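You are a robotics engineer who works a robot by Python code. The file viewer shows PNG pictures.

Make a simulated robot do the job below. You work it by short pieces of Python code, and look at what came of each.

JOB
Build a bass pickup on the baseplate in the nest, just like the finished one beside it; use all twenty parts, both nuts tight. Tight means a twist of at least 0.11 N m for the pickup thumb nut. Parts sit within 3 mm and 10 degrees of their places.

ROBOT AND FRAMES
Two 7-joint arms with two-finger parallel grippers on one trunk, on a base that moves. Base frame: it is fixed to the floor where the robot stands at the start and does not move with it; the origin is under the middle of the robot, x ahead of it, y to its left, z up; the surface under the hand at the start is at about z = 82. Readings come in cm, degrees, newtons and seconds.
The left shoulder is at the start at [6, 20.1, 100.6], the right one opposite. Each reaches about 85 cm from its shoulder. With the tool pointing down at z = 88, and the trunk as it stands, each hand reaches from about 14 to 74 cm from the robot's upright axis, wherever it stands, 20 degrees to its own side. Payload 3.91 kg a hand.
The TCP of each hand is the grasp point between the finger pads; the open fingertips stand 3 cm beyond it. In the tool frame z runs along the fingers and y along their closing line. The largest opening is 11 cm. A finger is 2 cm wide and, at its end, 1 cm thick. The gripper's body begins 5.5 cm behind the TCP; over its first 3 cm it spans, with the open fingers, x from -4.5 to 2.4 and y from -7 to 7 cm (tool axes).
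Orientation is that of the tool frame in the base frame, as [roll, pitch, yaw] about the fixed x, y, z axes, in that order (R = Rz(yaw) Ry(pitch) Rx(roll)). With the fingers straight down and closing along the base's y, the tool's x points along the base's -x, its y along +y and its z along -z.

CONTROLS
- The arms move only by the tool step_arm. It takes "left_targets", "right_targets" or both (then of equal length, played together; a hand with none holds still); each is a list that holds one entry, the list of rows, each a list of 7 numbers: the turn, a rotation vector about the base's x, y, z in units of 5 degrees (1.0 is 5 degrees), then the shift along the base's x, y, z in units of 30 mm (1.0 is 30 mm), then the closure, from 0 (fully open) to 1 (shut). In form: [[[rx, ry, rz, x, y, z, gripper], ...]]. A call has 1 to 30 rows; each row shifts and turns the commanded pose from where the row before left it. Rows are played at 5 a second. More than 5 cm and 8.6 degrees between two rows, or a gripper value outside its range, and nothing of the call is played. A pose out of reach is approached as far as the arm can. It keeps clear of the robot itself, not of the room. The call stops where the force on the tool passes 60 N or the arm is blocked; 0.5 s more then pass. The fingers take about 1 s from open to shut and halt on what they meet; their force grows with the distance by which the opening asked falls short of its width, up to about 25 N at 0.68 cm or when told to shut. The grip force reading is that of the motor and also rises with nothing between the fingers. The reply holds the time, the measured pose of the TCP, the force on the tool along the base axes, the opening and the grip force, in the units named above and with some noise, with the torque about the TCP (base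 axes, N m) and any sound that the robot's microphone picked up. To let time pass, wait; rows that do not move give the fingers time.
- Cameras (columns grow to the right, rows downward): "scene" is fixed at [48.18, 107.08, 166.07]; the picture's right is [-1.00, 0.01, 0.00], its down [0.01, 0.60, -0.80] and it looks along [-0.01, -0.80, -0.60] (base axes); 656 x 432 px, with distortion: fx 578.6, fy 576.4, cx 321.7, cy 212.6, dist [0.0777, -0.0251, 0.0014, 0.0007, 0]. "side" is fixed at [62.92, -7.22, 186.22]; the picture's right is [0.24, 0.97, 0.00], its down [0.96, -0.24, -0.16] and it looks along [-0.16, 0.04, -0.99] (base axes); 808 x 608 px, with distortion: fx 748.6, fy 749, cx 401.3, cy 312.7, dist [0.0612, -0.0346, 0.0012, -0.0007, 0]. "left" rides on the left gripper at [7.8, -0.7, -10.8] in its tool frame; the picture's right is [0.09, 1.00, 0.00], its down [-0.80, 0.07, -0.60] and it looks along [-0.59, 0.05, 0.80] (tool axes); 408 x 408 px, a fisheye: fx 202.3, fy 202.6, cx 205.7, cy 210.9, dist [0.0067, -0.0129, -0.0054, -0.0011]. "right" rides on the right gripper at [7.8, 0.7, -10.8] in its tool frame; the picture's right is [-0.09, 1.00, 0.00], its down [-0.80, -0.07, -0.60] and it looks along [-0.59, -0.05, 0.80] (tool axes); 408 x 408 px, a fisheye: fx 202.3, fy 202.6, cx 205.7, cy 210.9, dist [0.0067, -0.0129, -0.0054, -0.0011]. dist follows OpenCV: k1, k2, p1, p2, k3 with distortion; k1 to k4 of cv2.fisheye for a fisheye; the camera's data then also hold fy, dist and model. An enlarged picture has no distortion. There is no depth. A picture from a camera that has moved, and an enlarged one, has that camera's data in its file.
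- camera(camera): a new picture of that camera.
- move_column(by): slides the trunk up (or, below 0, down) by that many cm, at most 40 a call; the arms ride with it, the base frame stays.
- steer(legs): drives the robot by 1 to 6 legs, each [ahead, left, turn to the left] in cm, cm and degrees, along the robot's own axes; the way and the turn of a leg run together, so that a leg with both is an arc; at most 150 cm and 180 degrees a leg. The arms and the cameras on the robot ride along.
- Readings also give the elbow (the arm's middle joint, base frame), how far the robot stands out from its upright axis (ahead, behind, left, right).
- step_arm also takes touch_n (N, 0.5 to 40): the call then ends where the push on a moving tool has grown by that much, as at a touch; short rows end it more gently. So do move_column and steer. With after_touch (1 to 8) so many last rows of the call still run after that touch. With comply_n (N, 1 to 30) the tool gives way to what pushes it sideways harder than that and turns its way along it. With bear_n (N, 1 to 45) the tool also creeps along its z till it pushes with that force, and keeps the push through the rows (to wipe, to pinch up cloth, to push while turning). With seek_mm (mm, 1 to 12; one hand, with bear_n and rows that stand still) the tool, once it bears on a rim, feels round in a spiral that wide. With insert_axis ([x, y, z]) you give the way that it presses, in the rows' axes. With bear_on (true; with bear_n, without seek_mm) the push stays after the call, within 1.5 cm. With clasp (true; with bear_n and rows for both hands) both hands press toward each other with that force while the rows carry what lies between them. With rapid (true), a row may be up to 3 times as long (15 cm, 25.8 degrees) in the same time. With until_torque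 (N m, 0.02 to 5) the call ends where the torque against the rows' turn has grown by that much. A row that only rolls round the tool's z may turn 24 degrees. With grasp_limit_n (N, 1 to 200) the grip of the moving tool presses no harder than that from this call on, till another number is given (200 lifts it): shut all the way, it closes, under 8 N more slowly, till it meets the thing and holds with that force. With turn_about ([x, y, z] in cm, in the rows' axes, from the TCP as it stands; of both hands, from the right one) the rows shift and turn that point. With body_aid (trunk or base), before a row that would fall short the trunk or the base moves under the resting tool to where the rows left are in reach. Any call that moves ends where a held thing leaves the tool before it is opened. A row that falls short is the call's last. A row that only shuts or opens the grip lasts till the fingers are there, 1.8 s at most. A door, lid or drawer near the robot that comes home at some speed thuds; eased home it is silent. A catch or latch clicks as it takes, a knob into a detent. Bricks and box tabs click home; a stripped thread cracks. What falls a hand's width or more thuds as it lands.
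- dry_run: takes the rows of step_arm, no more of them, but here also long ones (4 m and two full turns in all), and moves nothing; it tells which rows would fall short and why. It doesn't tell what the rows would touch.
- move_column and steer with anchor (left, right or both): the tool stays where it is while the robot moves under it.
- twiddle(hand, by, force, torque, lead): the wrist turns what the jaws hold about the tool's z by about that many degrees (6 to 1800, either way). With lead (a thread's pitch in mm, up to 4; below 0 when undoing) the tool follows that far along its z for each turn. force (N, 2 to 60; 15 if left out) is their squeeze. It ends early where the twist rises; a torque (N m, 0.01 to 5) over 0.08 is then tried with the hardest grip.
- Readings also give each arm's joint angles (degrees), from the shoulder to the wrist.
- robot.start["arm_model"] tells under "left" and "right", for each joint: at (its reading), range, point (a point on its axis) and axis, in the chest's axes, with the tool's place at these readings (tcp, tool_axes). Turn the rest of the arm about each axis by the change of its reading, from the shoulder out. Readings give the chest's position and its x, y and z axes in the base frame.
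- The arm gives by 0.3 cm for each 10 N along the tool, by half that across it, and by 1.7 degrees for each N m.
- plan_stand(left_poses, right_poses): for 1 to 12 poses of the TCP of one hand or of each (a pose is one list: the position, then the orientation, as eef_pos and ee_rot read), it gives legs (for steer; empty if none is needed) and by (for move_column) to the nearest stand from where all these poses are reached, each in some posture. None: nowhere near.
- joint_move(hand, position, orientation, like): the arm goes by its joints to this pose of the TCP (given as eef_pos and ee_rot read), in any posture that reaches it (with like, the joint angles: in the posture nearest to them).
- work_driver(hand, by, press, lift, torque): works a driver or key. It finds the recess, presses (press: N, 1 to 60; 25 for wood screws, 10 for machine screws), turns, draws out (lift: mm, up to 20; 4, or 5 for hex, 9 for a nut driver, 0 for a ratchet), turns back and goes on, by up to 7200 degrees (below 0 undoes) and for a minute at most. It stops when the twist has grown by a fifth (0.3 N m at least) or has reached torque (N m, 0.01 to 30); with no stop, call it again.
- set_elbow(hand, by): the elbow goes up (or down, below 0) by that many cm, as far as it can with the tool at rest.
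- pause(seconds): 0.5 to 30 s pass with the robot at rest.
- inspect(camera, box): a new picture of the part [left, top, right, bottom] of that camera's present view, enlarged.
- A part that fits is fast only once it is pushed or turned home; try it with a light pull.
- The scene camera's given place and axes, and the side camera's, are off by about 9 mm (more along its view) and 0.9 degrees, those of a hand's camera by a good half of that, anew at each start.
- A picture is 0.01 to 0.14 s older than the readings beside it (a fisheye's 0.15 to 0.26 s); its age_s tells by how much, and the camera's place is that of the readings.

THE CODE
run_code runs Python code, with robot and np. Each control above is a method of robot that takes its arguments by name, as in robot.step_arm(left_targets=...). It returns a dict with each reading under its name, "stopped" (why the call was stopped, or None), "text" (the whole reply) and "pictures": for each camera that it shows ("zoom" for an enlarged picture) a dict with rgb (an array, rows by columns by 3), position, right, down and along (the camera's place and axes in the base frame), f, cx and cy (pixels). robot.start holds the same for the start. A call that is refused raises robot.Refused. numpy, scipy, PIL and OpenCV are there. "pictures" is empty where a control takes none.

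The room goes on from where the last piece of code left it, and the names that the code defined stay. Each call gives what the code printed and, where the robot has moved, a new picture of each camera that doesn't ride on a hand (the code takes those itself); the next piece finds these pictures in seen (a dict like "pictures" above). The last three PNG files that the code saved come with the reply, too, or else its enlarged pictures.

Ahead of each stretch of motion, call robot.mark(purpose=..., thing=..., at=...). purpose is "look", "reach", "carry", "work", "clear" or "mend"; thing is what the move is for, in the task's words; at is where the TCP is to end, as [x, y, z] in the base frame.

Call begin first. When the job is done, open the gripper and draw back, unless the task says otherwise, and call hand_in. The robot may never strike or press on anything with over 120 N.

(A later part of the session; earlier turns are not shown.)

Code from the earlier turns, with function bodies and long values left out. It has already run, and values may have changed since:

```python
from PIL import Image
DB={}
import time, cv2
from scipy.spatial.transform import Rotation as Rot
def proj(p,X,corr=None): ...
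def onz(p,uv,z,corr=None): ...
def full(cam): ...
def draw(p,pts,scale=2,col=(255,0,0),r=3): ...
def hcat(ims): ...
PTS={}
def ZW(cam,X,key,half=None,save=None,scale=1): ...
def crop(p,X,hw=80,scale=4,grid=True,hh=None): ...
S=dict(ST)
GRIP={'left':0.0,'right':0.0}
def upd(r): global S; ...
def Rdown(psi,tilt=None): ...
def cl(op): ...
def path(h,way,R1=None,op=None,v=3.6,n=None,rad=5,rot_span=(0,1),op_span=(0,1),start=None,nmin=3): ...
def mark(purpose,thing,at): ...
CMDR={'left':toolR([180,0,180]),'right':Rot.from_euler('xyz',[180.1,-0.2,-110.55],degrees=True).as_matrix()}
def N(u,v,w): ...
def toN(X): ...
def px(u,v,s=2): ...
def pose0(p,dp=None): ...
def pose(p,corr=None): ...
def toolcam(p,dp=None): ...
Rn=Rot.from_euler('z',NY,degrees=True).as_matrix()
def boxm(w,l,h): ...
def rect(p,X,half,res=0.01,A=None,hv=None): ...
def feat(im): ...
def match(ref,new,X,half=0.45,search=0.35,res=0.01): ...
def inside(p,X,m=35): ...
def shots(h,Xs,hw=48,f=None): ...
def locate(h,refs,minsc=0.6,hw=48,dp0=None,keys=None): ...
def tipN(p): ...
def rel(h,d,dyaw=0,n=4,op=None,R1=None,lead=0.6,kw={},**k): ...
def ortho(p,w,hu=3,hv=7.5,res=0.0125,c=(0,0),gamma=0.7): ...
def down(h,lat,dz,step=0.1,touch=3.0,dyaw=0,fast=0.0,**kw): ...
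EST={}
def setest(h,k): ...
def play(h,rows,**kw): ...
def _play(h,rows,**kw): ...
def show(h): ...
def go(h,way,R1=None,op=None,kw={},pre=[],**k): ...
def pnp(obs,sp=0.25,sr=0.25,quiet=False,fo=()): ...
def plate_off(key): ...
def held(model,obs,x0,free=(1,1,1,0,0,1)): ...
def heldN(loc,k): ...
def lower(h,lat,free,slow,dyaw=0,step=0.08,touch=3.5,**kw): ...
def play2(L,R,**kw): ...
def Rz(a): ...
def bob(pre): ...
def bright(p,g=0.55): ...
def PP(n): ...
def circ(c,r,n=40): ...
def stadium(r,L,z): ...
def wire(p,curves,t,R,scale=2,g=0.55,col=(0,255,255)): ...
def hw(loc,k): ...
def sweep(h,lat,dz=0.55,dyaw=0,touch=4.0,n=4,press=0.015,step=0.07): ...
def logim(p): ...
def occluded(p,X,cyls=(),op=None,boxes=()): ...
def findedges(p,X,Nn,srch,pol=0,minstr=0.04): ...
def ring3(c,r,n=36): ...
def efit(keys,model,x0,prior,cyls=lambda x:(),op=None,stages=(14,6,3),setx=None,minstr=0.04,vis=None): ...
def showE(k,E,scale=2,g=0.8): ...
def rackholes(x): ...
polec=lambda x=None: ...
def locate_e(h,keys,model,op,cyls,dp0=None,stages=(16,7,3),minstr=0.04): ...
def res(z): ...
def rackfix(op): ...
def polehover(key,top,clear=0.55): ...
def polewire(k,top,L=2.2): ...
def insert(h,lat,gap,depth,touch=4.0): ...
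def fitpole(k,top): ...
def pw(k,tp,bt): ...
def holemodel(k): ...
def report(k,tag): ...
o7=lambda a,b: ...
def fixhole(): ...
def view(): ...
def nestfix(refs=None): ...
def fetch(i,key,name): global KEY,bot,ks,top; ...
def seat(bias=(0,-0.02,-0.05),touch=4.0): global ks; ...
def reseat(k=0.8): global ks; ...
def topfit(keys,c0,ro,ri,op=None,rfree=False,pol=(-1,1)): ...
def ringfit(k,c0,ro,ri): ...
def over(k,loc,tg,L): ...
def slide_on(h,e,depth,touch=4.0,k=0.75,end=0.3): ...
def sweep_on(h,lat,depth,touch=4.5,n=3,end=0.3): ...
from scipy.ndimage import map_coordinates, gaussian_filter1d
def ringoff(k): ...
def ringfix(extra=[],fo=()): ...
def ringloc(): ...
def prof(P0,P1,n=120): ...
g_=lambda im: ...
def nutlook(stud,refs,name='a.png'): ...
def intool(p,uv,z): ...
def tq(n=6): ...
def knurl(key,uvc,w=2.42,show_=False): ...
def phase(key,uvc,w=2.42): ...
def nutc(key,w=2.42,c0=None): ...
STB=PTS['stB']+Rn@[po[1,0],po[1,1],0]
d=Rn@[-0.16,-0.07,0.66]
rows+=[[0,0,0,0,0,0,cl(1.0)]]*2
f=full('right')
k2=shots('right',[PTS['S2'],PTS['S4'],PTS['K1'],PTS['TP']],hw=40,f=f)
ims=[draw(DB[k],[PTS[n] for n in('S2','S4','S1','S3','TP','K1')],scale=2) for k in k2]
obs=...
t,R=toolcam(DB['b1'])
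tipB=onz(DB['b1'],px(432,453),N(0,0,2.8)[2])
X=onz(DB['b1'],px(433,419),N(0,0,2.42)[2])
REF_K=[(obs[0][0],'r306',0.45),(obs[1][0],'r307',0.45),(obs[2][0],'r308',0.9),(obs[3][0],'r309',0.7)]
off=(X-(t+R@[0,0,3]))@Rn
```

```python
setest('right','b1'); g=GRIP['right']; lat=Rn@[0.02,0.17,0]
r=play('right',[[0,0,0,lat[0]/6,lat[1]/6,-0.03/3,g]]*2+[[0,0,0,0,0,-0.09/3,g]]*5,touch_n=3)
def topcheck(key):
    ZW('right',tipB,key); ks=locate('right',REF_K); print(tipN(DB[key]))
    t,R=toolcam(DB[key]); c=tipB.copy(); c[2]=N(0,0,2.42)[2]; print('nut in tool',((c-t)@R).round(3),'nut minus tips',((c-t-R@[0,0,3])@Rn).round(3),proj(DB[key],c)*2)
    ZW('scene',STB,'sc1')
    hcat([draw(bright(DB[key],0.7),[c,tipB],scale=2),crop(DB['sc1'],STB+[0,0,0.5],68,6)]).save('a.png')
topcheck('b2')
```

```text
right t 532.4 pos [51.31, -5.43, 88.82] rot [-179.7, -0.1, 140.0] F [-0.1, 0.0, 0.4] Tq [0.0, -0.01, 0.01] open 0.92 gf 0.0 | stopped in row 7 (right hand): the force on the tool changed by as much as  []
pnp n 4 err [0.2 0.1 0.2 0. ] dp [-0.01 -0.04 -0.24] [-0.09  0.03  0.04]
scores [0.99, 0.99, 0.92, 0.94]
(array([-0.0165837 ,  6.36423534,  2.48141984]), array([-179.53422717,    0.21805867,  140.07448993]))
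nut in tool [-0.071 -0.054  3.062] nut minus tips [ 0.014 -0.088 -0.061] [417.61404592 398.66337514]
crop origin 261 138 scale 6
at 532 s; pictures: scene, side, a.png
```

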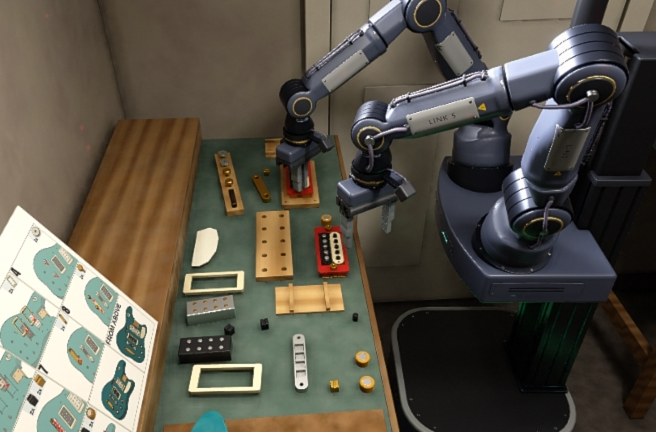

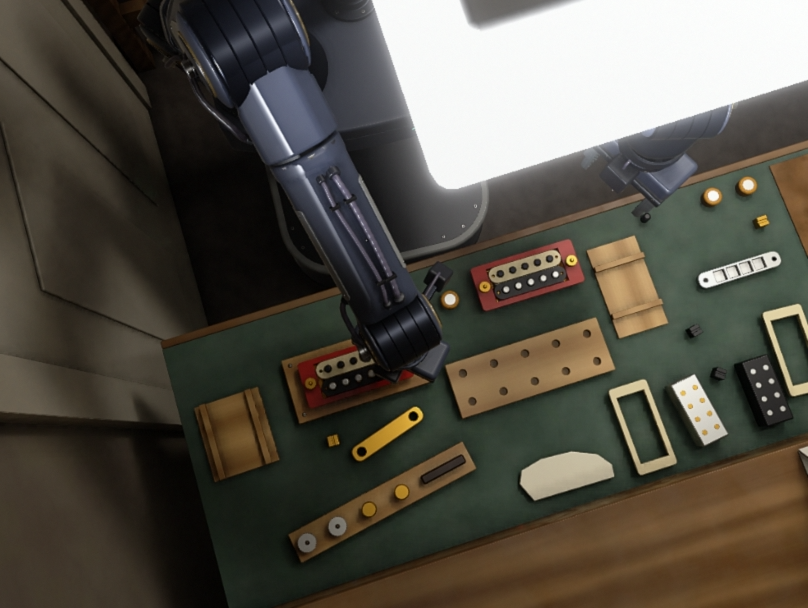

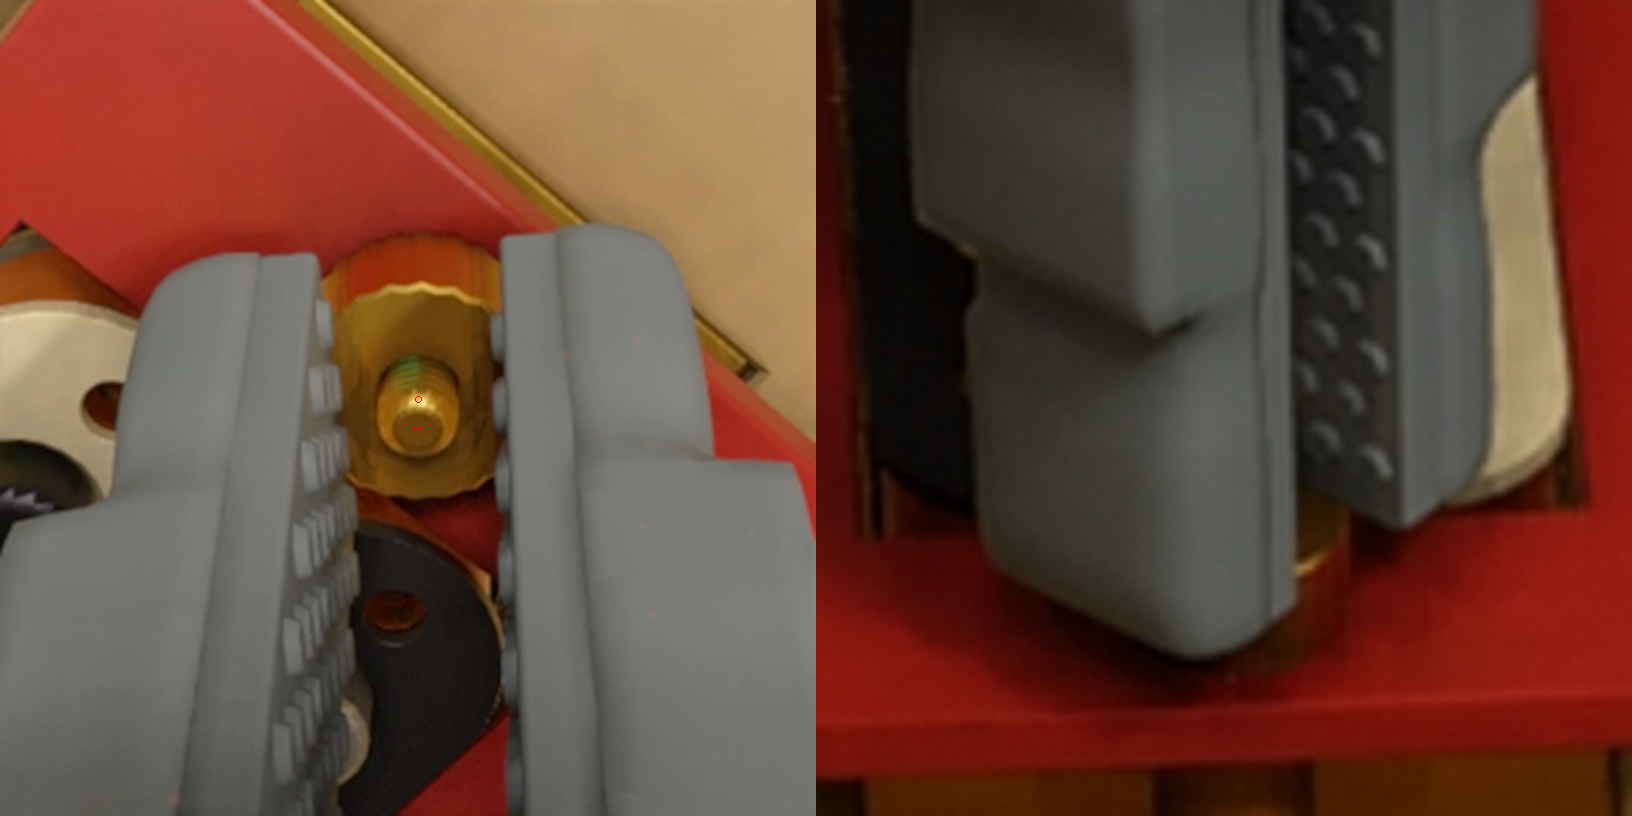

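```python
print(phase('b2',px(419,395),2.44))
g=GRIP['right']; lat=Rn@[-0.10,-0.07,0]
rows=[[0,0,0,0,0,0,g]]*4+[[0,0,-3/5,lat[0]/12,lat[1]/12,0,g]]*4+[[0,0,-3/5,0,0,0,g]]*9
r=play('right',rows,bear_n=45,until_torque=0.14); print(r['stopped'])
q=upd(robot.pause(seconds=0.5)); print(q['right_ft_torque'],q['right_ee_rot'],q['right_mean force'])
topcheck('b3')
```

```text
[np.float64(13.8), np.float64(13.0)]
right t 535.5 pos [51.59, -5.45, 88.8] rot [179.9, 0.1, 129.0] F [1.1, -1.8, 4.0] Tq [-0.08, -0.02, 0.04] open 0.93 gf 0.4 | stopped in row 9 (right hand): the torque grew by the amount asked; the com []
stopped in row 9 (right hand): the torque grew by the amount asked; the commanded pose is now the measured one
[-0.07, -0.02, 0.03] [179.8, 0.2, 129.0] [1.49, -1.39, 4.32]
pnp n 4 err [0.2 0.2 0.2 0.2] dp [ 0.02 -0.01 -0.08] [-0.19  0.1  -0.15]
scores [0.97, 0.97, 0.94, 0.86]
(array([0.29551029, 6.34475158, 2.46380839]), array([179.73738058,   0.49075774, 128.87594352]))
nut in tool [ 0.115 -0.284  3.042] nut minus tips [-0.298 -0.069 -0.044] [426.47363556 437.7392558 ]
crop origin 261 138 scale 6
at 536 s; pictures: scene, side, a.png
```

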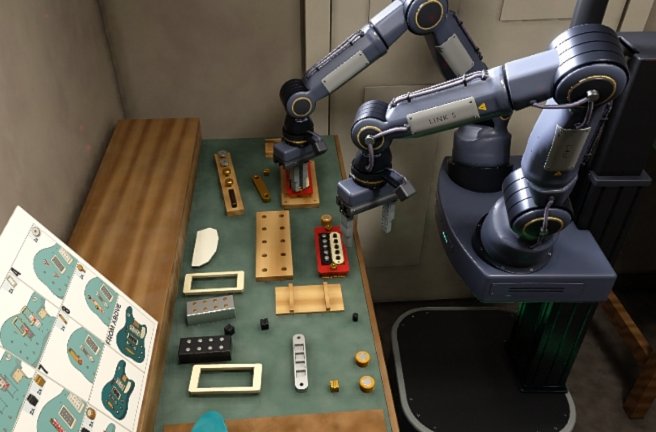

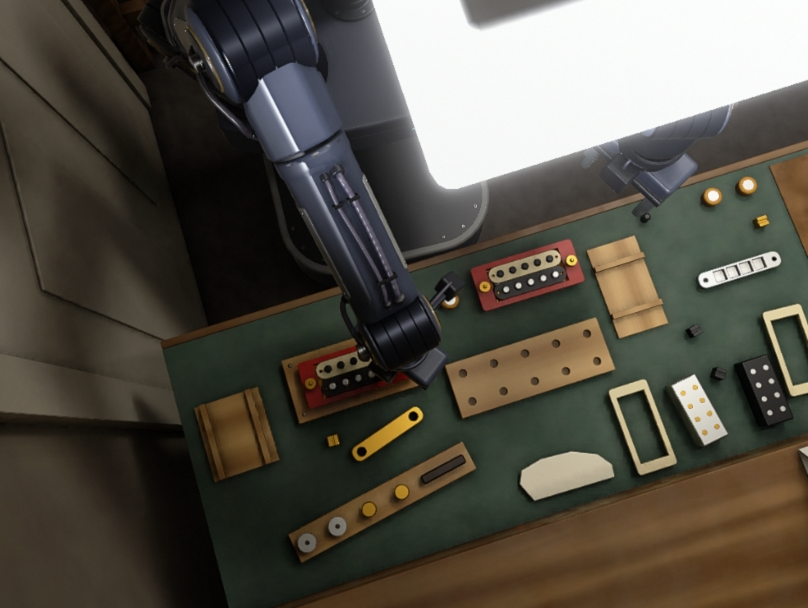

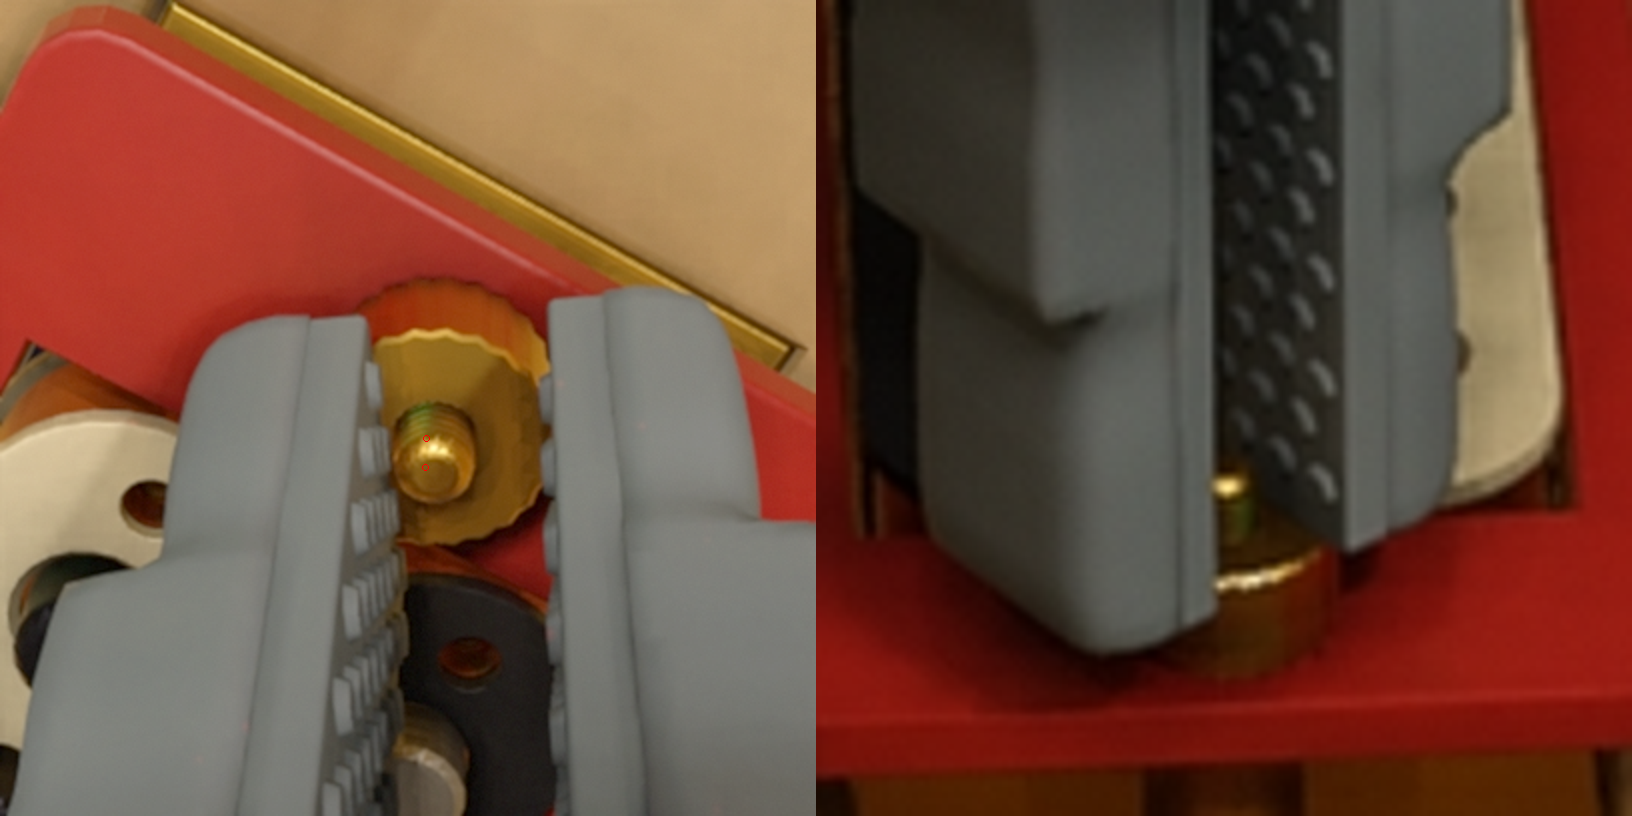

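```python
def phase2(key,uvc,w=2.44,hw=26):
    """knurl phase from the near and far rims, each about the same centre; their mean is free of the centre's sideways error"""
    return phase(key,uvc,w)
for k,uv in (('b0',(392,422)),('b1',(433,419)),('b2',(419,395)),('b3',(436,440))): print(k,phase(k,px(*uv),2.44))
ims=[knurl('b0',px(392,422),2.44),knurl('b2',px(419,395),2.44),knurl('b3',px(436,440),2.44)]
Image.fromarray(np.vstack(ims)).resize((720*2,len(ims)*60*4),Image.BICUBIC).save('a.png')
def top(key,uvc,w=2.44):
    p=DB[key]; c=onz(p,uvc,N(0,0,w)[2]); im,_=rect(p,c,0.95,0.004); return Image.fromarray(np.clip(255*(np.clip(im,0,255)/255)**0.6,0,255).astype(np.uint8))
hcat([top('b0',px(392,422)),top('b2',px(419,395)),top('b3',px(436,440))]).save('b.png')
```

```text
b0 [np.float64(12.7), np.float64(13.5)]
b1 [np.float64(1.1), np.float64(12.9)]
b2 [np.float64(13.8), np.float64(13.0)]
b3 [np.float64(10.4), np.float64(13.1)]
at 536 s; pictures: a.png, b.png
```

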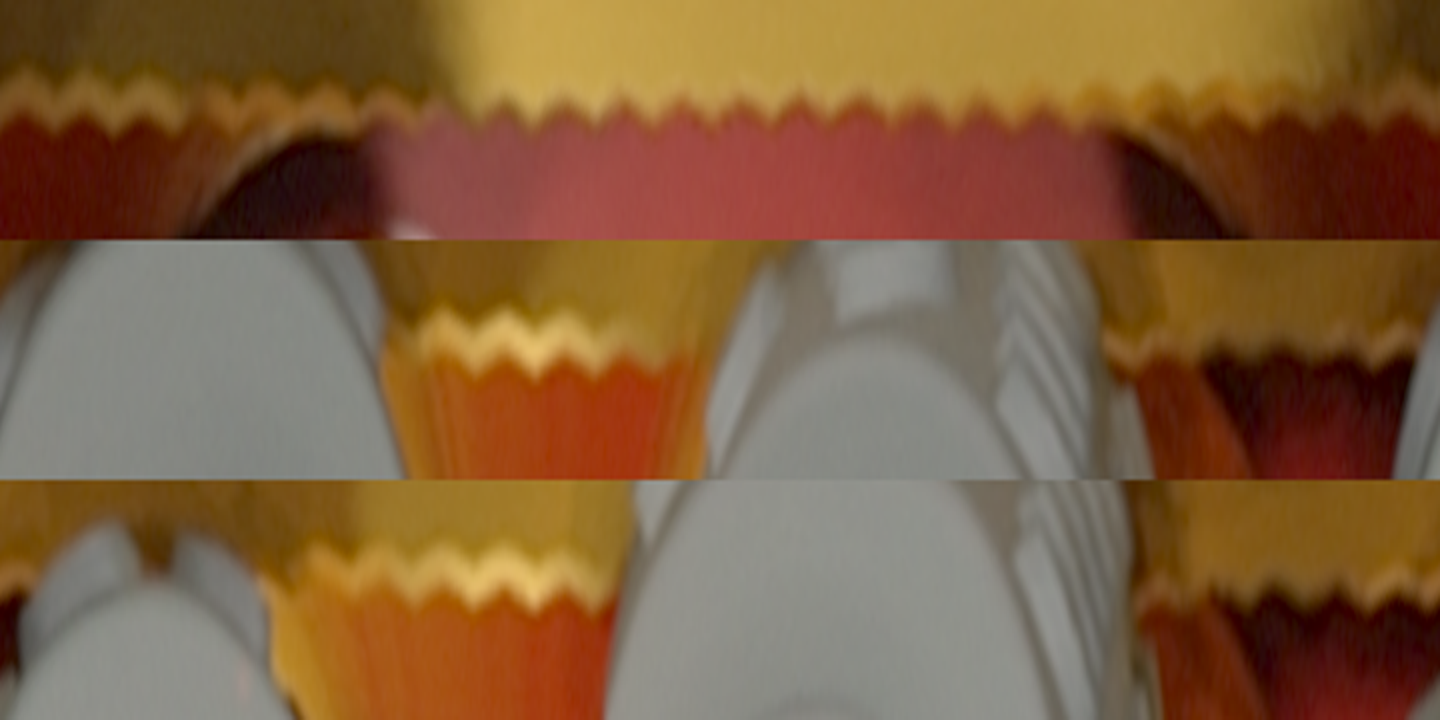

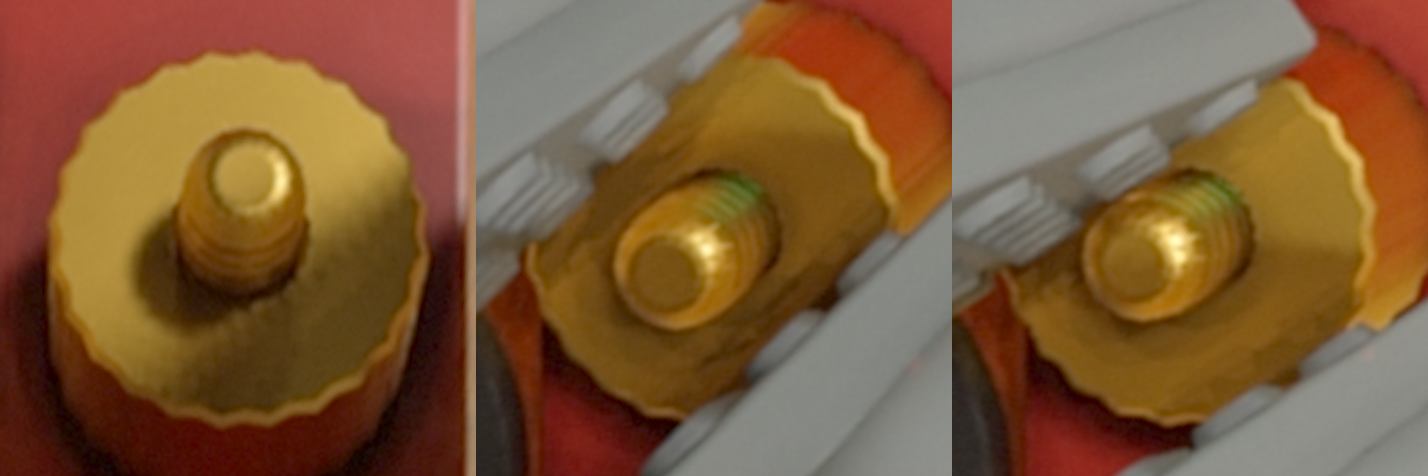

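```python
g=GRIP['right']; lat=Rn@[-0.30,-0.05,0]
r=play('right',[[0,0,0,lat[0]/6,lat[1]/6,0.07/3,g]]*2+[[0,0,0,0,0,0,g]])
topcheck('b4')
```

```text
right t 536.8 pos [51.23, -5.54, 88.84] rot [179.8, 0.1, 129.0] F [0.3, -0.1, 1.2] Tq [0.01, -0.01, -0.01] open 0.91 gf 0.1 |  []
pnp n 4 err [0.3 0.3 0.1 0.1] dp [ 0.02 -0.05 -0.1 ] [-0.1   0.15  0.03]
scores [0.97, 0.98, 0.96, 0.89]
(array([-0.0086177 ,  6.33723666,  2.45838278]), array([179.68031329,   0.36651327, 128.85579727]))
nut in tool [-0.054 -0.03   3.039] nut minus tips [ 0.006 -0.061 -0.038] [408.24721658 421.09610343]
crop origin 261 138 scale 6
at 537 s; pictures: scene, side, a.png
```

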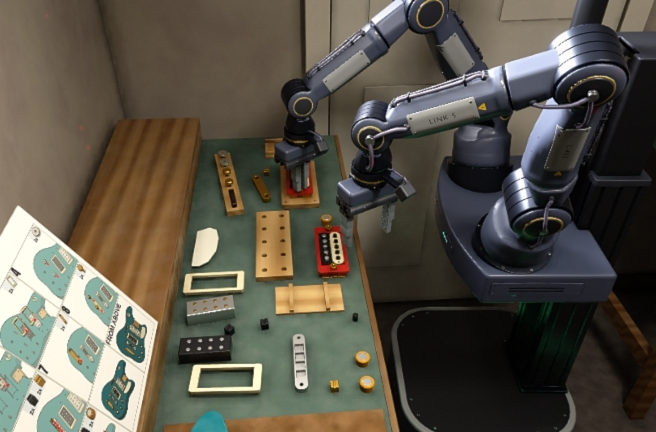

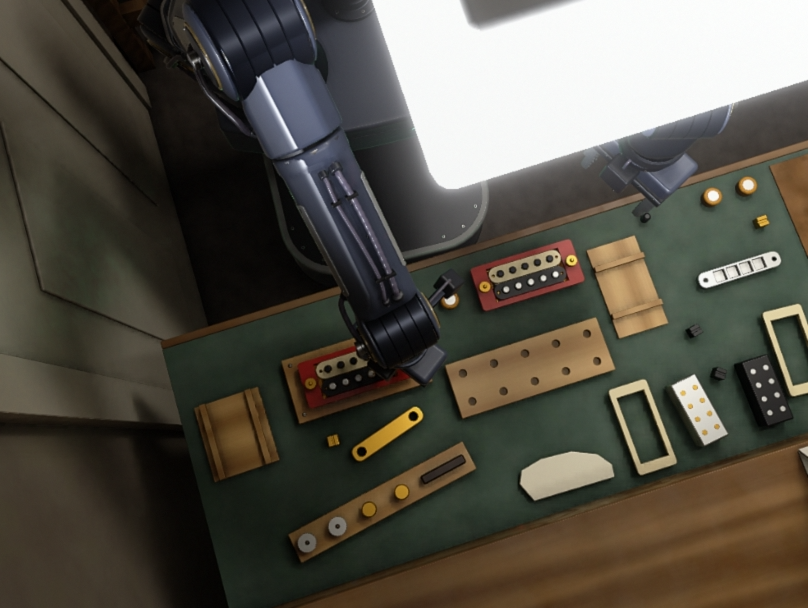

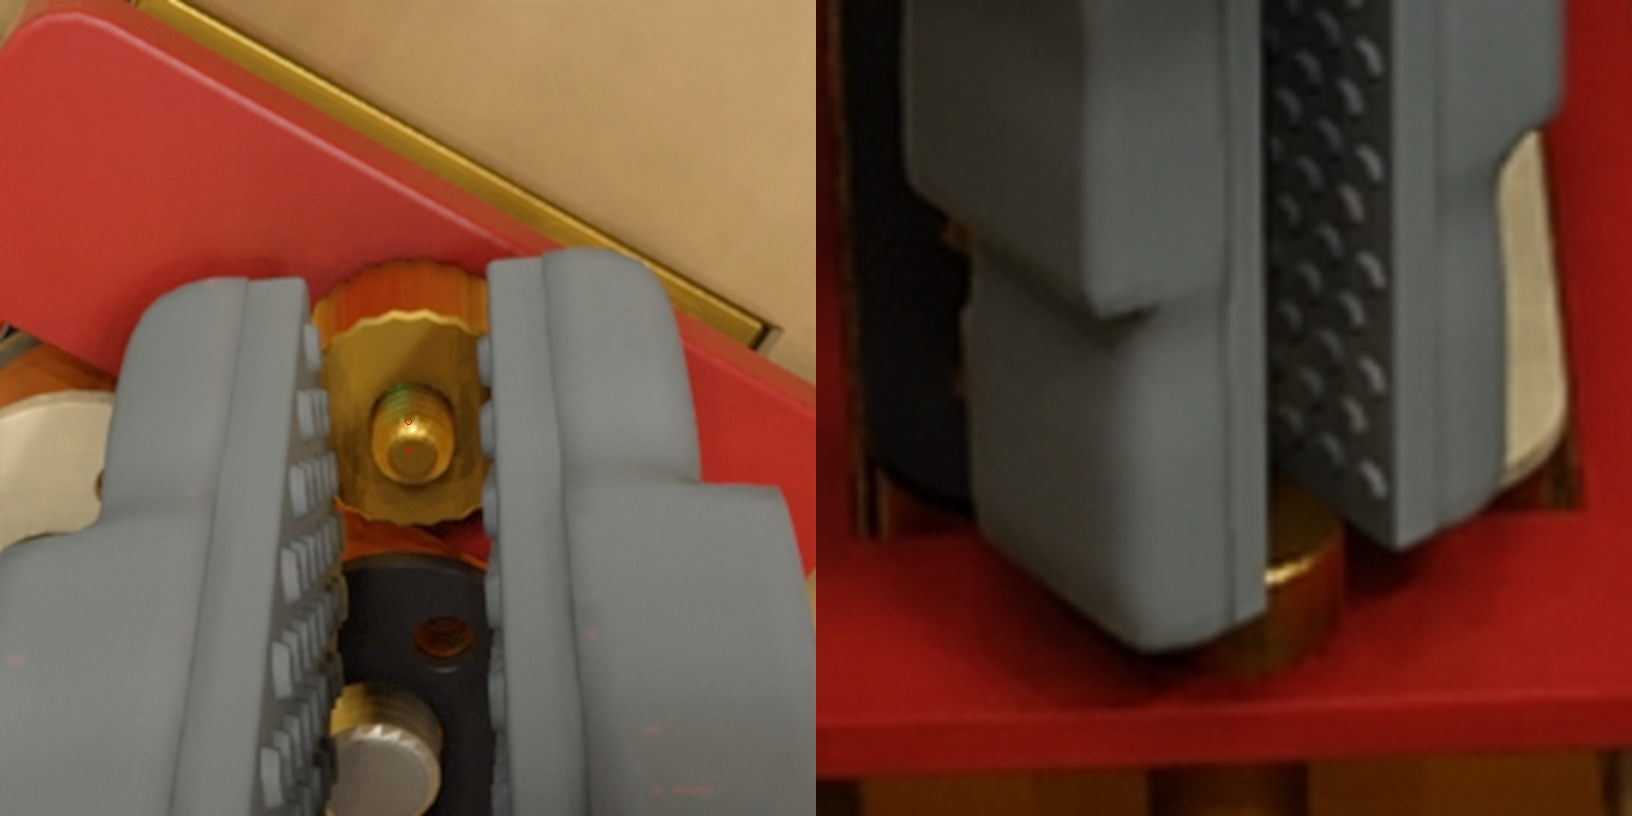

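```python
print(phase('b4',px(412,422),2.44))
r=play('right',[[0,0,0,0,0,0,g]]*4,bear_n=45)
T_=[r['right_ft_torque']]
for i in range(4):
    q=upd(robot.pause(seconds=0.5)); T_.append(q['right_ft_torque'])
print(np.array(T_),np.mean(T_,0),q['right_mean force'])
topcheck('b5')
```

```text
[np.float64(11.4), np.float64(12.4)]
right t 537.9 pos [51.2, -5.53, 88.8] rot [179.3, 0.4, 128.9] F [-2.93, -1.4, 26.54] Tq [-0.18, 0.18, -0.04] open 0.93 gf 0.4 |  []
[[-0.18  0.18 -0.04]
 [-0.16  0.17  0.02]
 [-0.19  0.16  0.03]
 [-0.2   0.13  0.  ]
 [-0.15  0.15 -0.01]] [-1.76000000e-01  1.58000000e-01 -3.46944695e-19] [-5.05, -3.31, 44.46]
pnp n 4 err [0.1 0.1 0.  0.1] dp [ 0.    0.01 -0.06] [-0.07  0.01  0.03]
scores [0.99, 0.99, 0.97, 0.9]
(array([-0.07478148,  6.32372957,  2.41383302]), array([179.31662926,   0.67790798, 128.79662454]))
nut in tool [-0.081  0.032  2.995] nut minus tips [ 0.073 -0.048  0.006] [418.58460177 391.80807404]
crop origin 261 138 scale 6
at 540 s; pictures: scene, side, a.png
```

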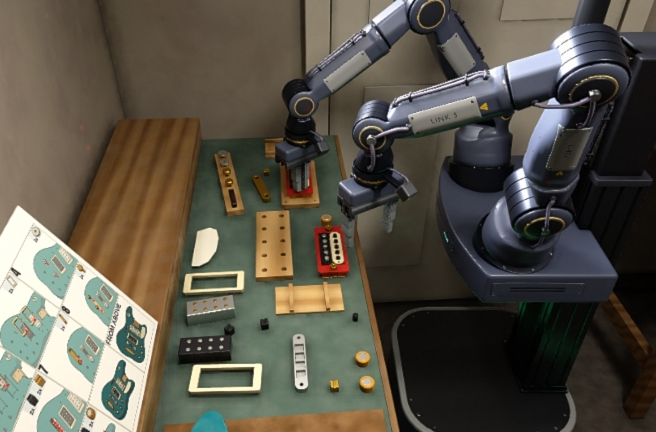

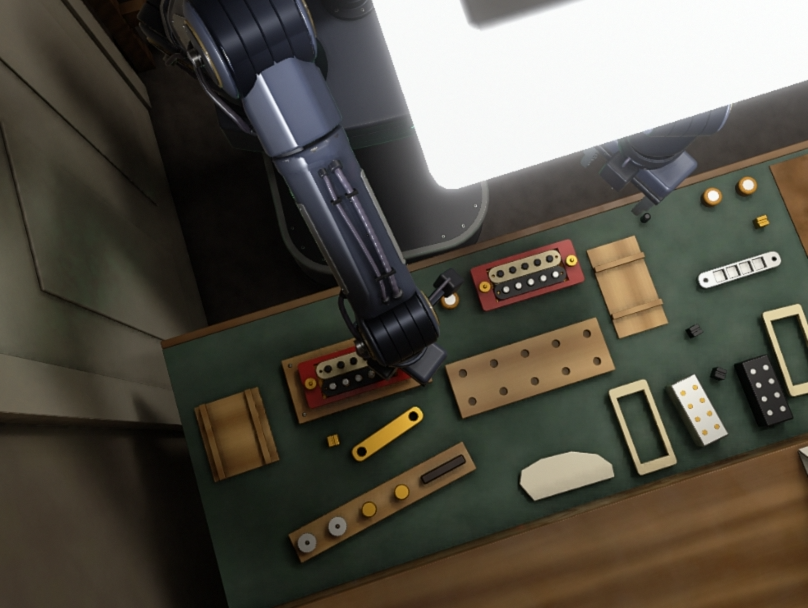

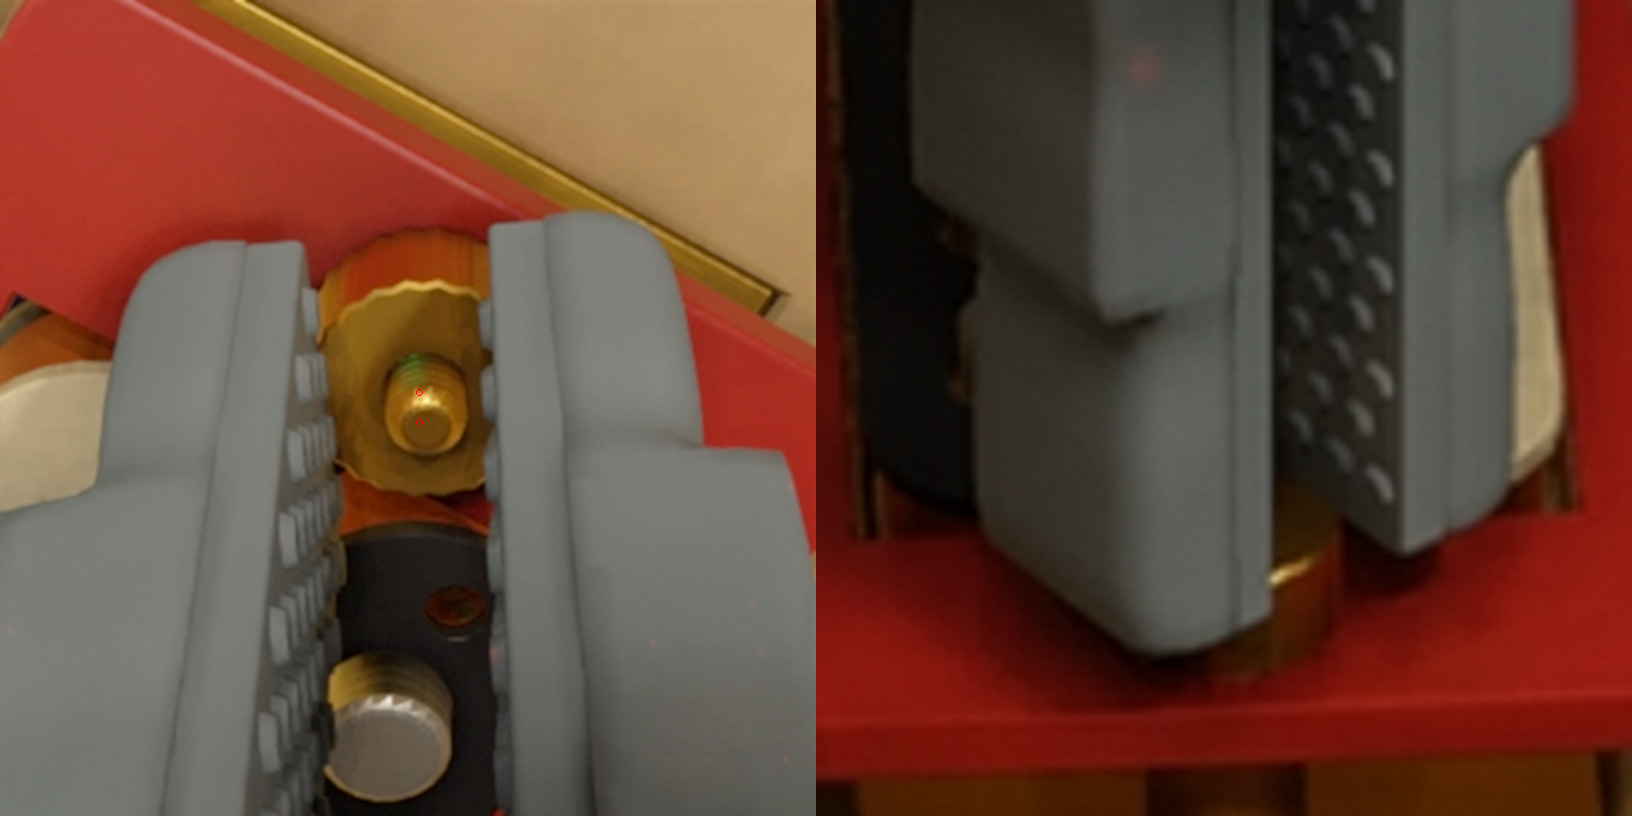

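```python
rows=[[0,0,-3/5,0,0,-0.07/3,g]]*2+[[0,0,-3/5,0,0,0,g]]*5
r=play('right',rows,until_torque=0.16); print(r['stopped'])
q=upd(robot.pause(seconds=0.5)); print(q['right_ft_torque'],q['right_ee_rot'],q['right_mean force'])
topcheck('b6')
```

```text
right t 543.2 pos [51.27, -5.55, 88.78] rot [179.1, 0.1, 108.4] F [-1.3, -2.7, 45.2] Tq [-0.14, 0.19, 0.08] open 0.97 gf 1.5 |  []
None
[-0.16, 0.2, 0.05] [179.0, 0.2, 108.3] [-1.19, -3.13, 45.33]
pnp n 4 err [0.3 0.5 0.3 0.2] dp [ 0.04  0.01 -0.11] [-0.05  0.09  0.09]
scores [0.89, 0.9, 0.78, 0.81]
(array([0.08488447, 6.3381958 , 2.42672199]), array([179.09377347,   0.48377827, 108.20099416]))
nut in tool [-0.039 -0.1    3.005] nut minus tips [-0.087 -0.062 -0.007] [421.77586221 398.9124821 ]
crop origin 261 138 scale 6
at 544 s; pictures: scene, side, a.png
```

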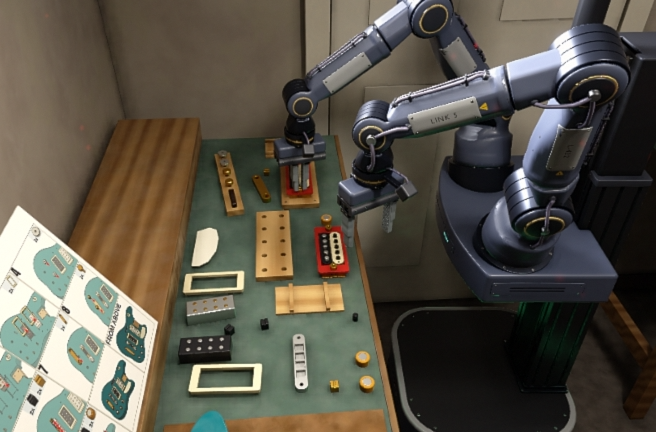

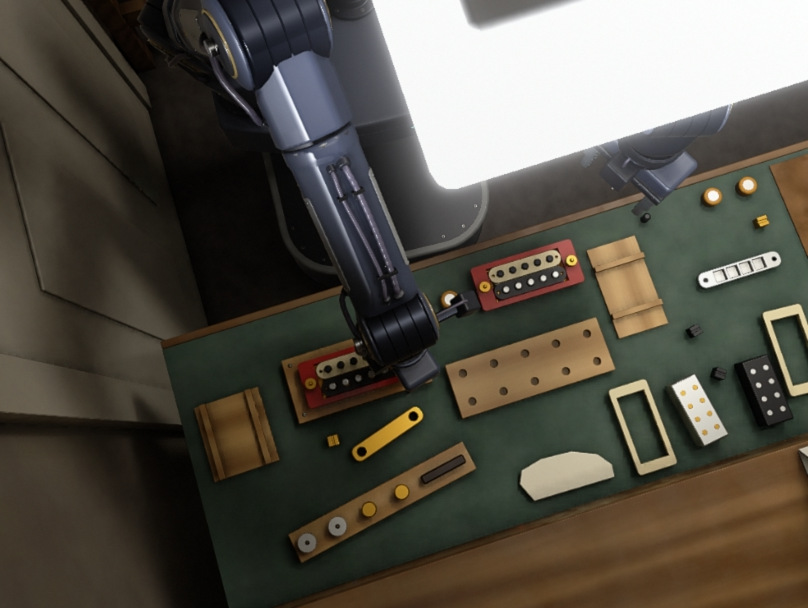

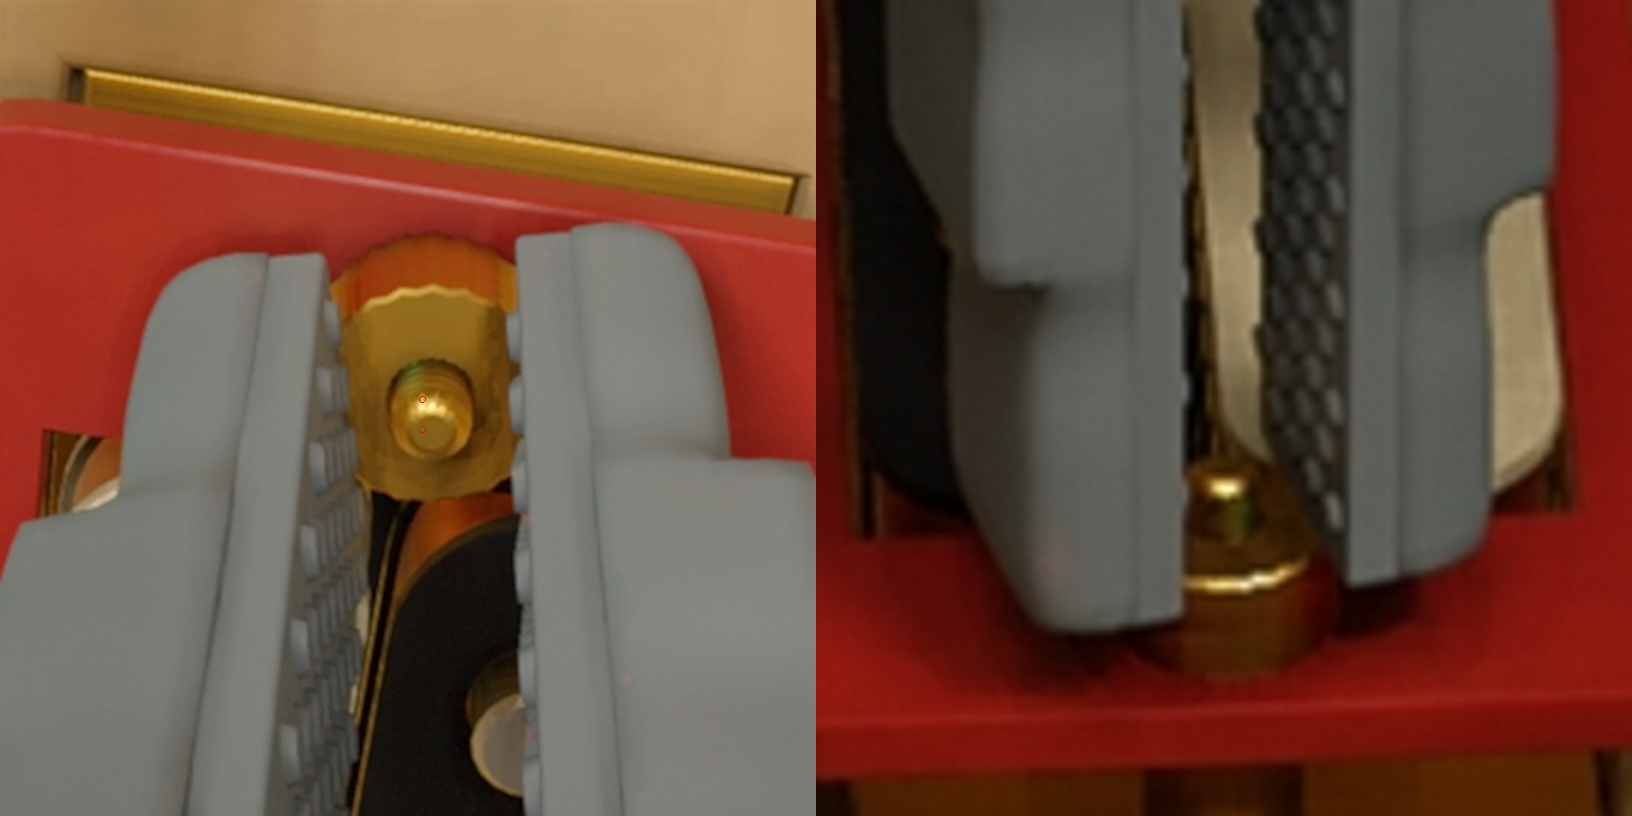

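```python
print(phase('b5',px(425,393),2.44),phase('b6',px(430,398),2.44))
lat=Rn@[-0.06,-0.04,0]
rows=[[0,0,0,0,0,-0.14/3,g]]*2+[[0,0,-3/5,lat[0]/6,lat[1]/6,0,g]]*2+[[0,0,-3/5,0,0,0,g]]*5
r=play('right',rows,until_torque=0.125); print(r['stopped'])
q=upd(robot.pause(seconds=0.5)); print(q['right_ft_torque'],q['right_ee_rot'],q['right_mean force'])
topcheck('b7')
```

```text
[np.float64(10.4), np.float64(11.6)] [np.float64(12.5), np.float64(11.1)]
right t 545.8 pos [51.28, -5.53, 88.77] rot [178.6, 0.0, 87.5] F [1.4, -1.5, 51.4] Tq [-0.13, 0.09, 0.14] open 0.93 gf 0.1 |  []
None
[-0.12, 0.11, 0.11] [178.5, 0.0, 87.4] [2.27, -1.21, 50.84]
pnp n 4 err [0.1 0.6 0.5 0.5] dp [ 0.06  0.07 -0.11] [-0.01  0.05  0.03]
scores [0.72, 0.72, 0.7, 0.74]
(array([0.19312694, 6.38813881, 2.41935162]), array([178.76582841,   0.23241266,  87.39833601]))
nut in tool [-0.133 -0.182  2.996] nut minus tips [-0.195 -0.112  0.001] [422.37904695 402.02305396]
crop origin 261 138 scale 6
at 546 s; pictures: scene, side, a.png
```

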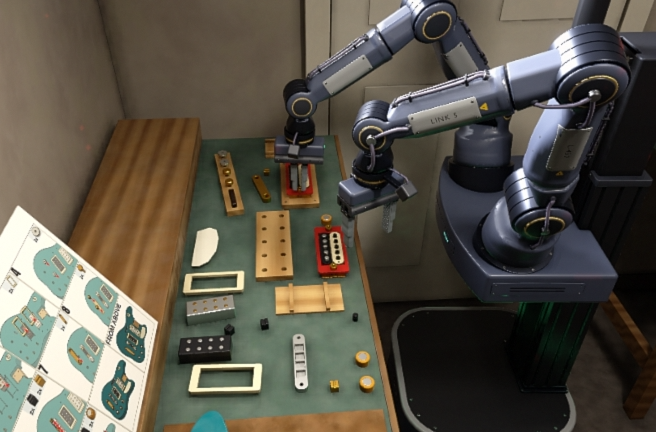

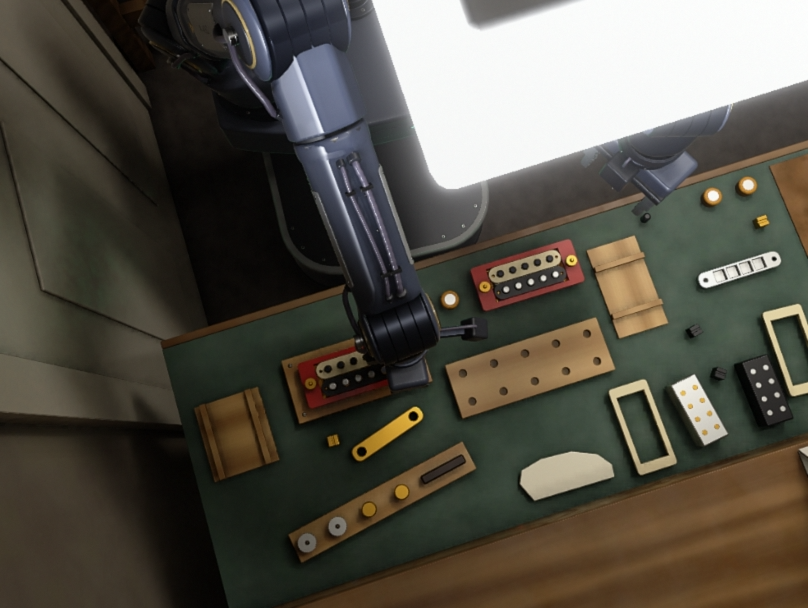

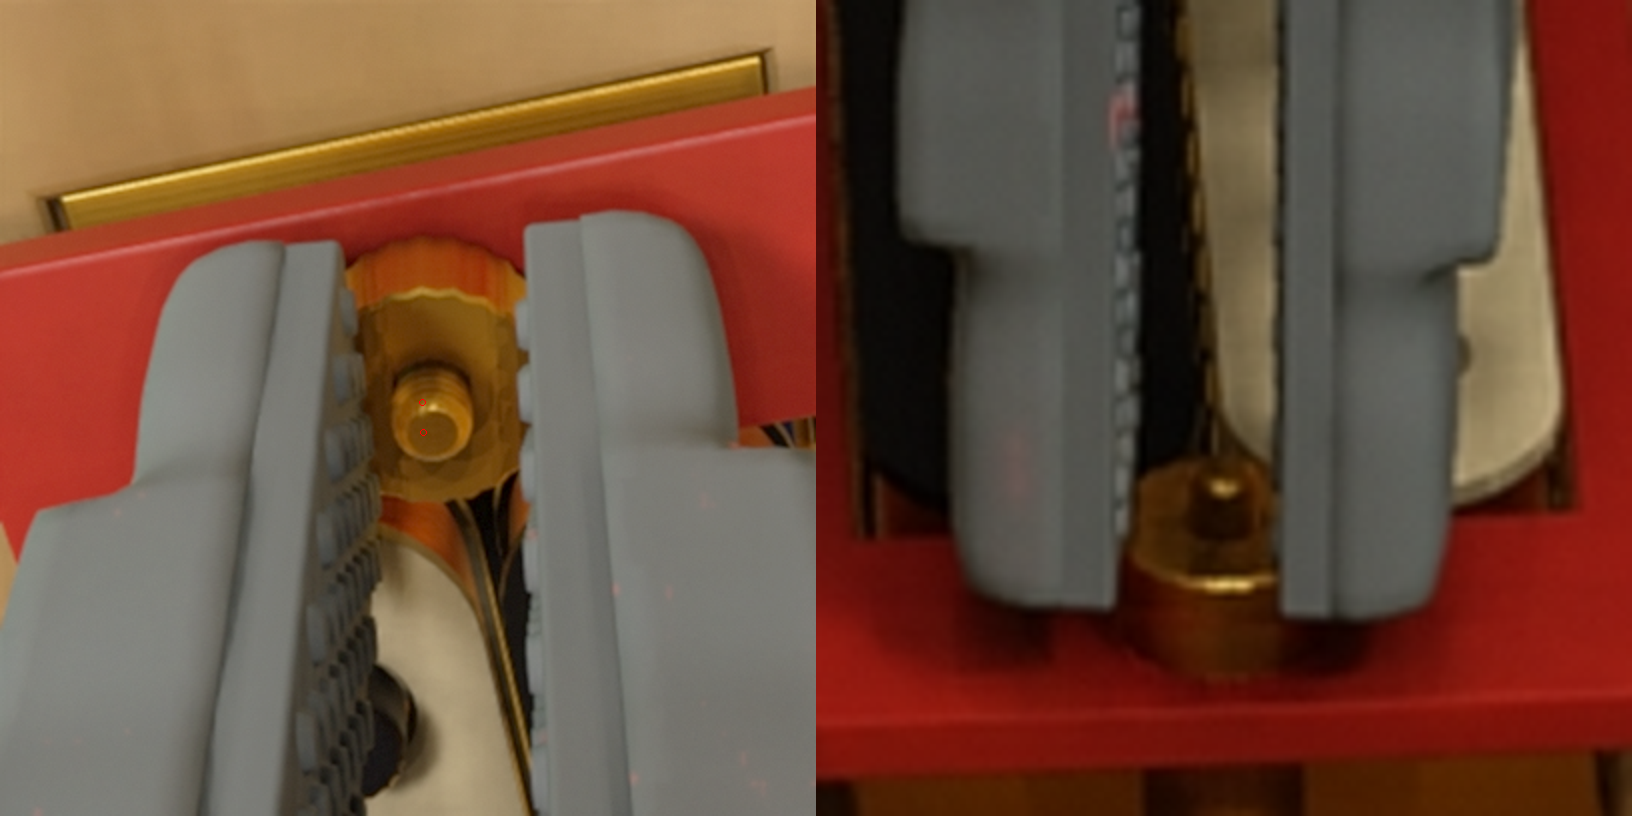

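```python
def phase3(key,uv0,w=2.44):
    """fit centre and knurl phase together on the visible near and far rims; also the plate's own turn is left in"""
    p=DB[key]; g=p['rgb'].astype(np.float32); t,R=toolcam(p); c=onz(p,uv0,N(0,0,w)[2])
    a0=np.degrees(np.arctan2(-R[1,0],-R[0,0])); pts=[]
    for aa in (a0,a0+180):
        th=np.radians(aa+np.arange(-24,24.1,0.5)); rs=np.arange(0.66,0.84,0.003)
        Pp=c+np.stack([np.outer(rs,np.cos(th)),np.outer(rs,np.sin(th)),np.zeros((len(rs),len(th)))],-1)
        uv=proj(p,Pp.reshape(-1,3)).reshape(len(rs),len(th),2).astype(np.float32)
        im=cv2.remap(g,uv[...,0],uv[...,1],cv2.INTER_CUBIC); s=im[...,1]/(im.sum(2)+20)
        dd=-np.gradient(gaussian_filter1d(s,3,axis=0),axis=0); rr=rs[dd.argmax(0)]
        A=np.c_[np.ones_like(th),th-th.mean(),(th-th.mean())**2,np.cos(24*th),np.sin(24*th)]; x=np.linalg.lstsq(A,rr,rcond=None)[0]
        pts.append((round(np.degrees(np.arctan2(x[4],x[3]))/24%15,1),round(np.hypot(x[3],x[4]),3)))
    return pts, round((pts[0][0]+((pts[1][0]-pts[0][0]+7.5)%15-7.5)/2)%15,1)
for k,uv in (('r1x',None),('g0',(415,395)),('g1',(422,392)),('g3',(409,401)),('g4',(420,380)),('h0',(425,425)),('h1',(423,439)),('h2',(438,414)),('h3',(432,424)),('b0',(392,422)),('b2',(419,395)),('b3',(436,440)),('b4',(412,422)),('b5',(425,393)),('b6',(430,398)),('b7',(433,402))):
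    if uv: print(k,phase3(k,px(*uv)))
```

```text
g0 ([(np.float64(14.6), np.float64(0.011)), (np.float64(1.0), np.float64(0.01))], np.float64(0.3))
g1 ([(np.float64(13.3), np.float64(0.01)), (np.float64(14.0), np.float64(0.01))], np.float64(13.6))
g3 ([(np.float64(12.5), np.float64(0.007)), (np.float64(13.1), np.float64(0.011))], np.float64(12.8))
g4 ([(np.float64(13.6), np.float64(0.008)), (np.float64(12.7), np.float64(0.012))], np.float64(13.2))
h0 ([(np.float64(12.7), np.float64(0.011)), (np.float64(14.1), np.float64(0.011))], np.float64(13.4))
h1 ([(np.float64(12.5), np.float64(0.011)), (np.float64(13.2), np.float64(0.011))], np.float64(12.8))
h2 ([(np.float64(11.5), np.float64(0.01)), (np.float64(12.7), np.float64(0.011))], np.float64(12.1))
h3 ([(np.float64(12.8), np.float64(0.01)), (np.float64(13.0), np.float64(0.009))], np.float64(12.9))
b0 ([(np.float64(12.6), np.float64(0.01)), (np.float64(13.3), np.float64(0.011))], np.float64(13.0))
b2 ([(np.float64(12.9), np.float64(0.007)), (np.float64(13.5), np.float64(0.01))], np.float64(13.2))
b3 ([(np.float64(11.0), np.float64(0.011)), (np.float64(13.3), np.float64(0.011))], np.float64(12.2))
b4 ([(np.float64(12.5), np.float64(0.01)), (np.float64(12.4), np.float64(0.01))], np.float64(12.4))
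b5 ([(np.float64(12.5), np.float64(0.009)), (np.float64(12.4), np.float64(0.01))], np.float64(12.4))
b6 ([(np.float64(13.3), np.float64(0.007)), (np.float64(11.4), np.float64(0.01))], np.float64(12.4))
b7 ([(np.float64(7.9), np.float64(0.008)), (np.float64(12.7), np.float64(0.008))], np.float64(10.3))
at 546 s; pictures: none, as the robot has not moved
```

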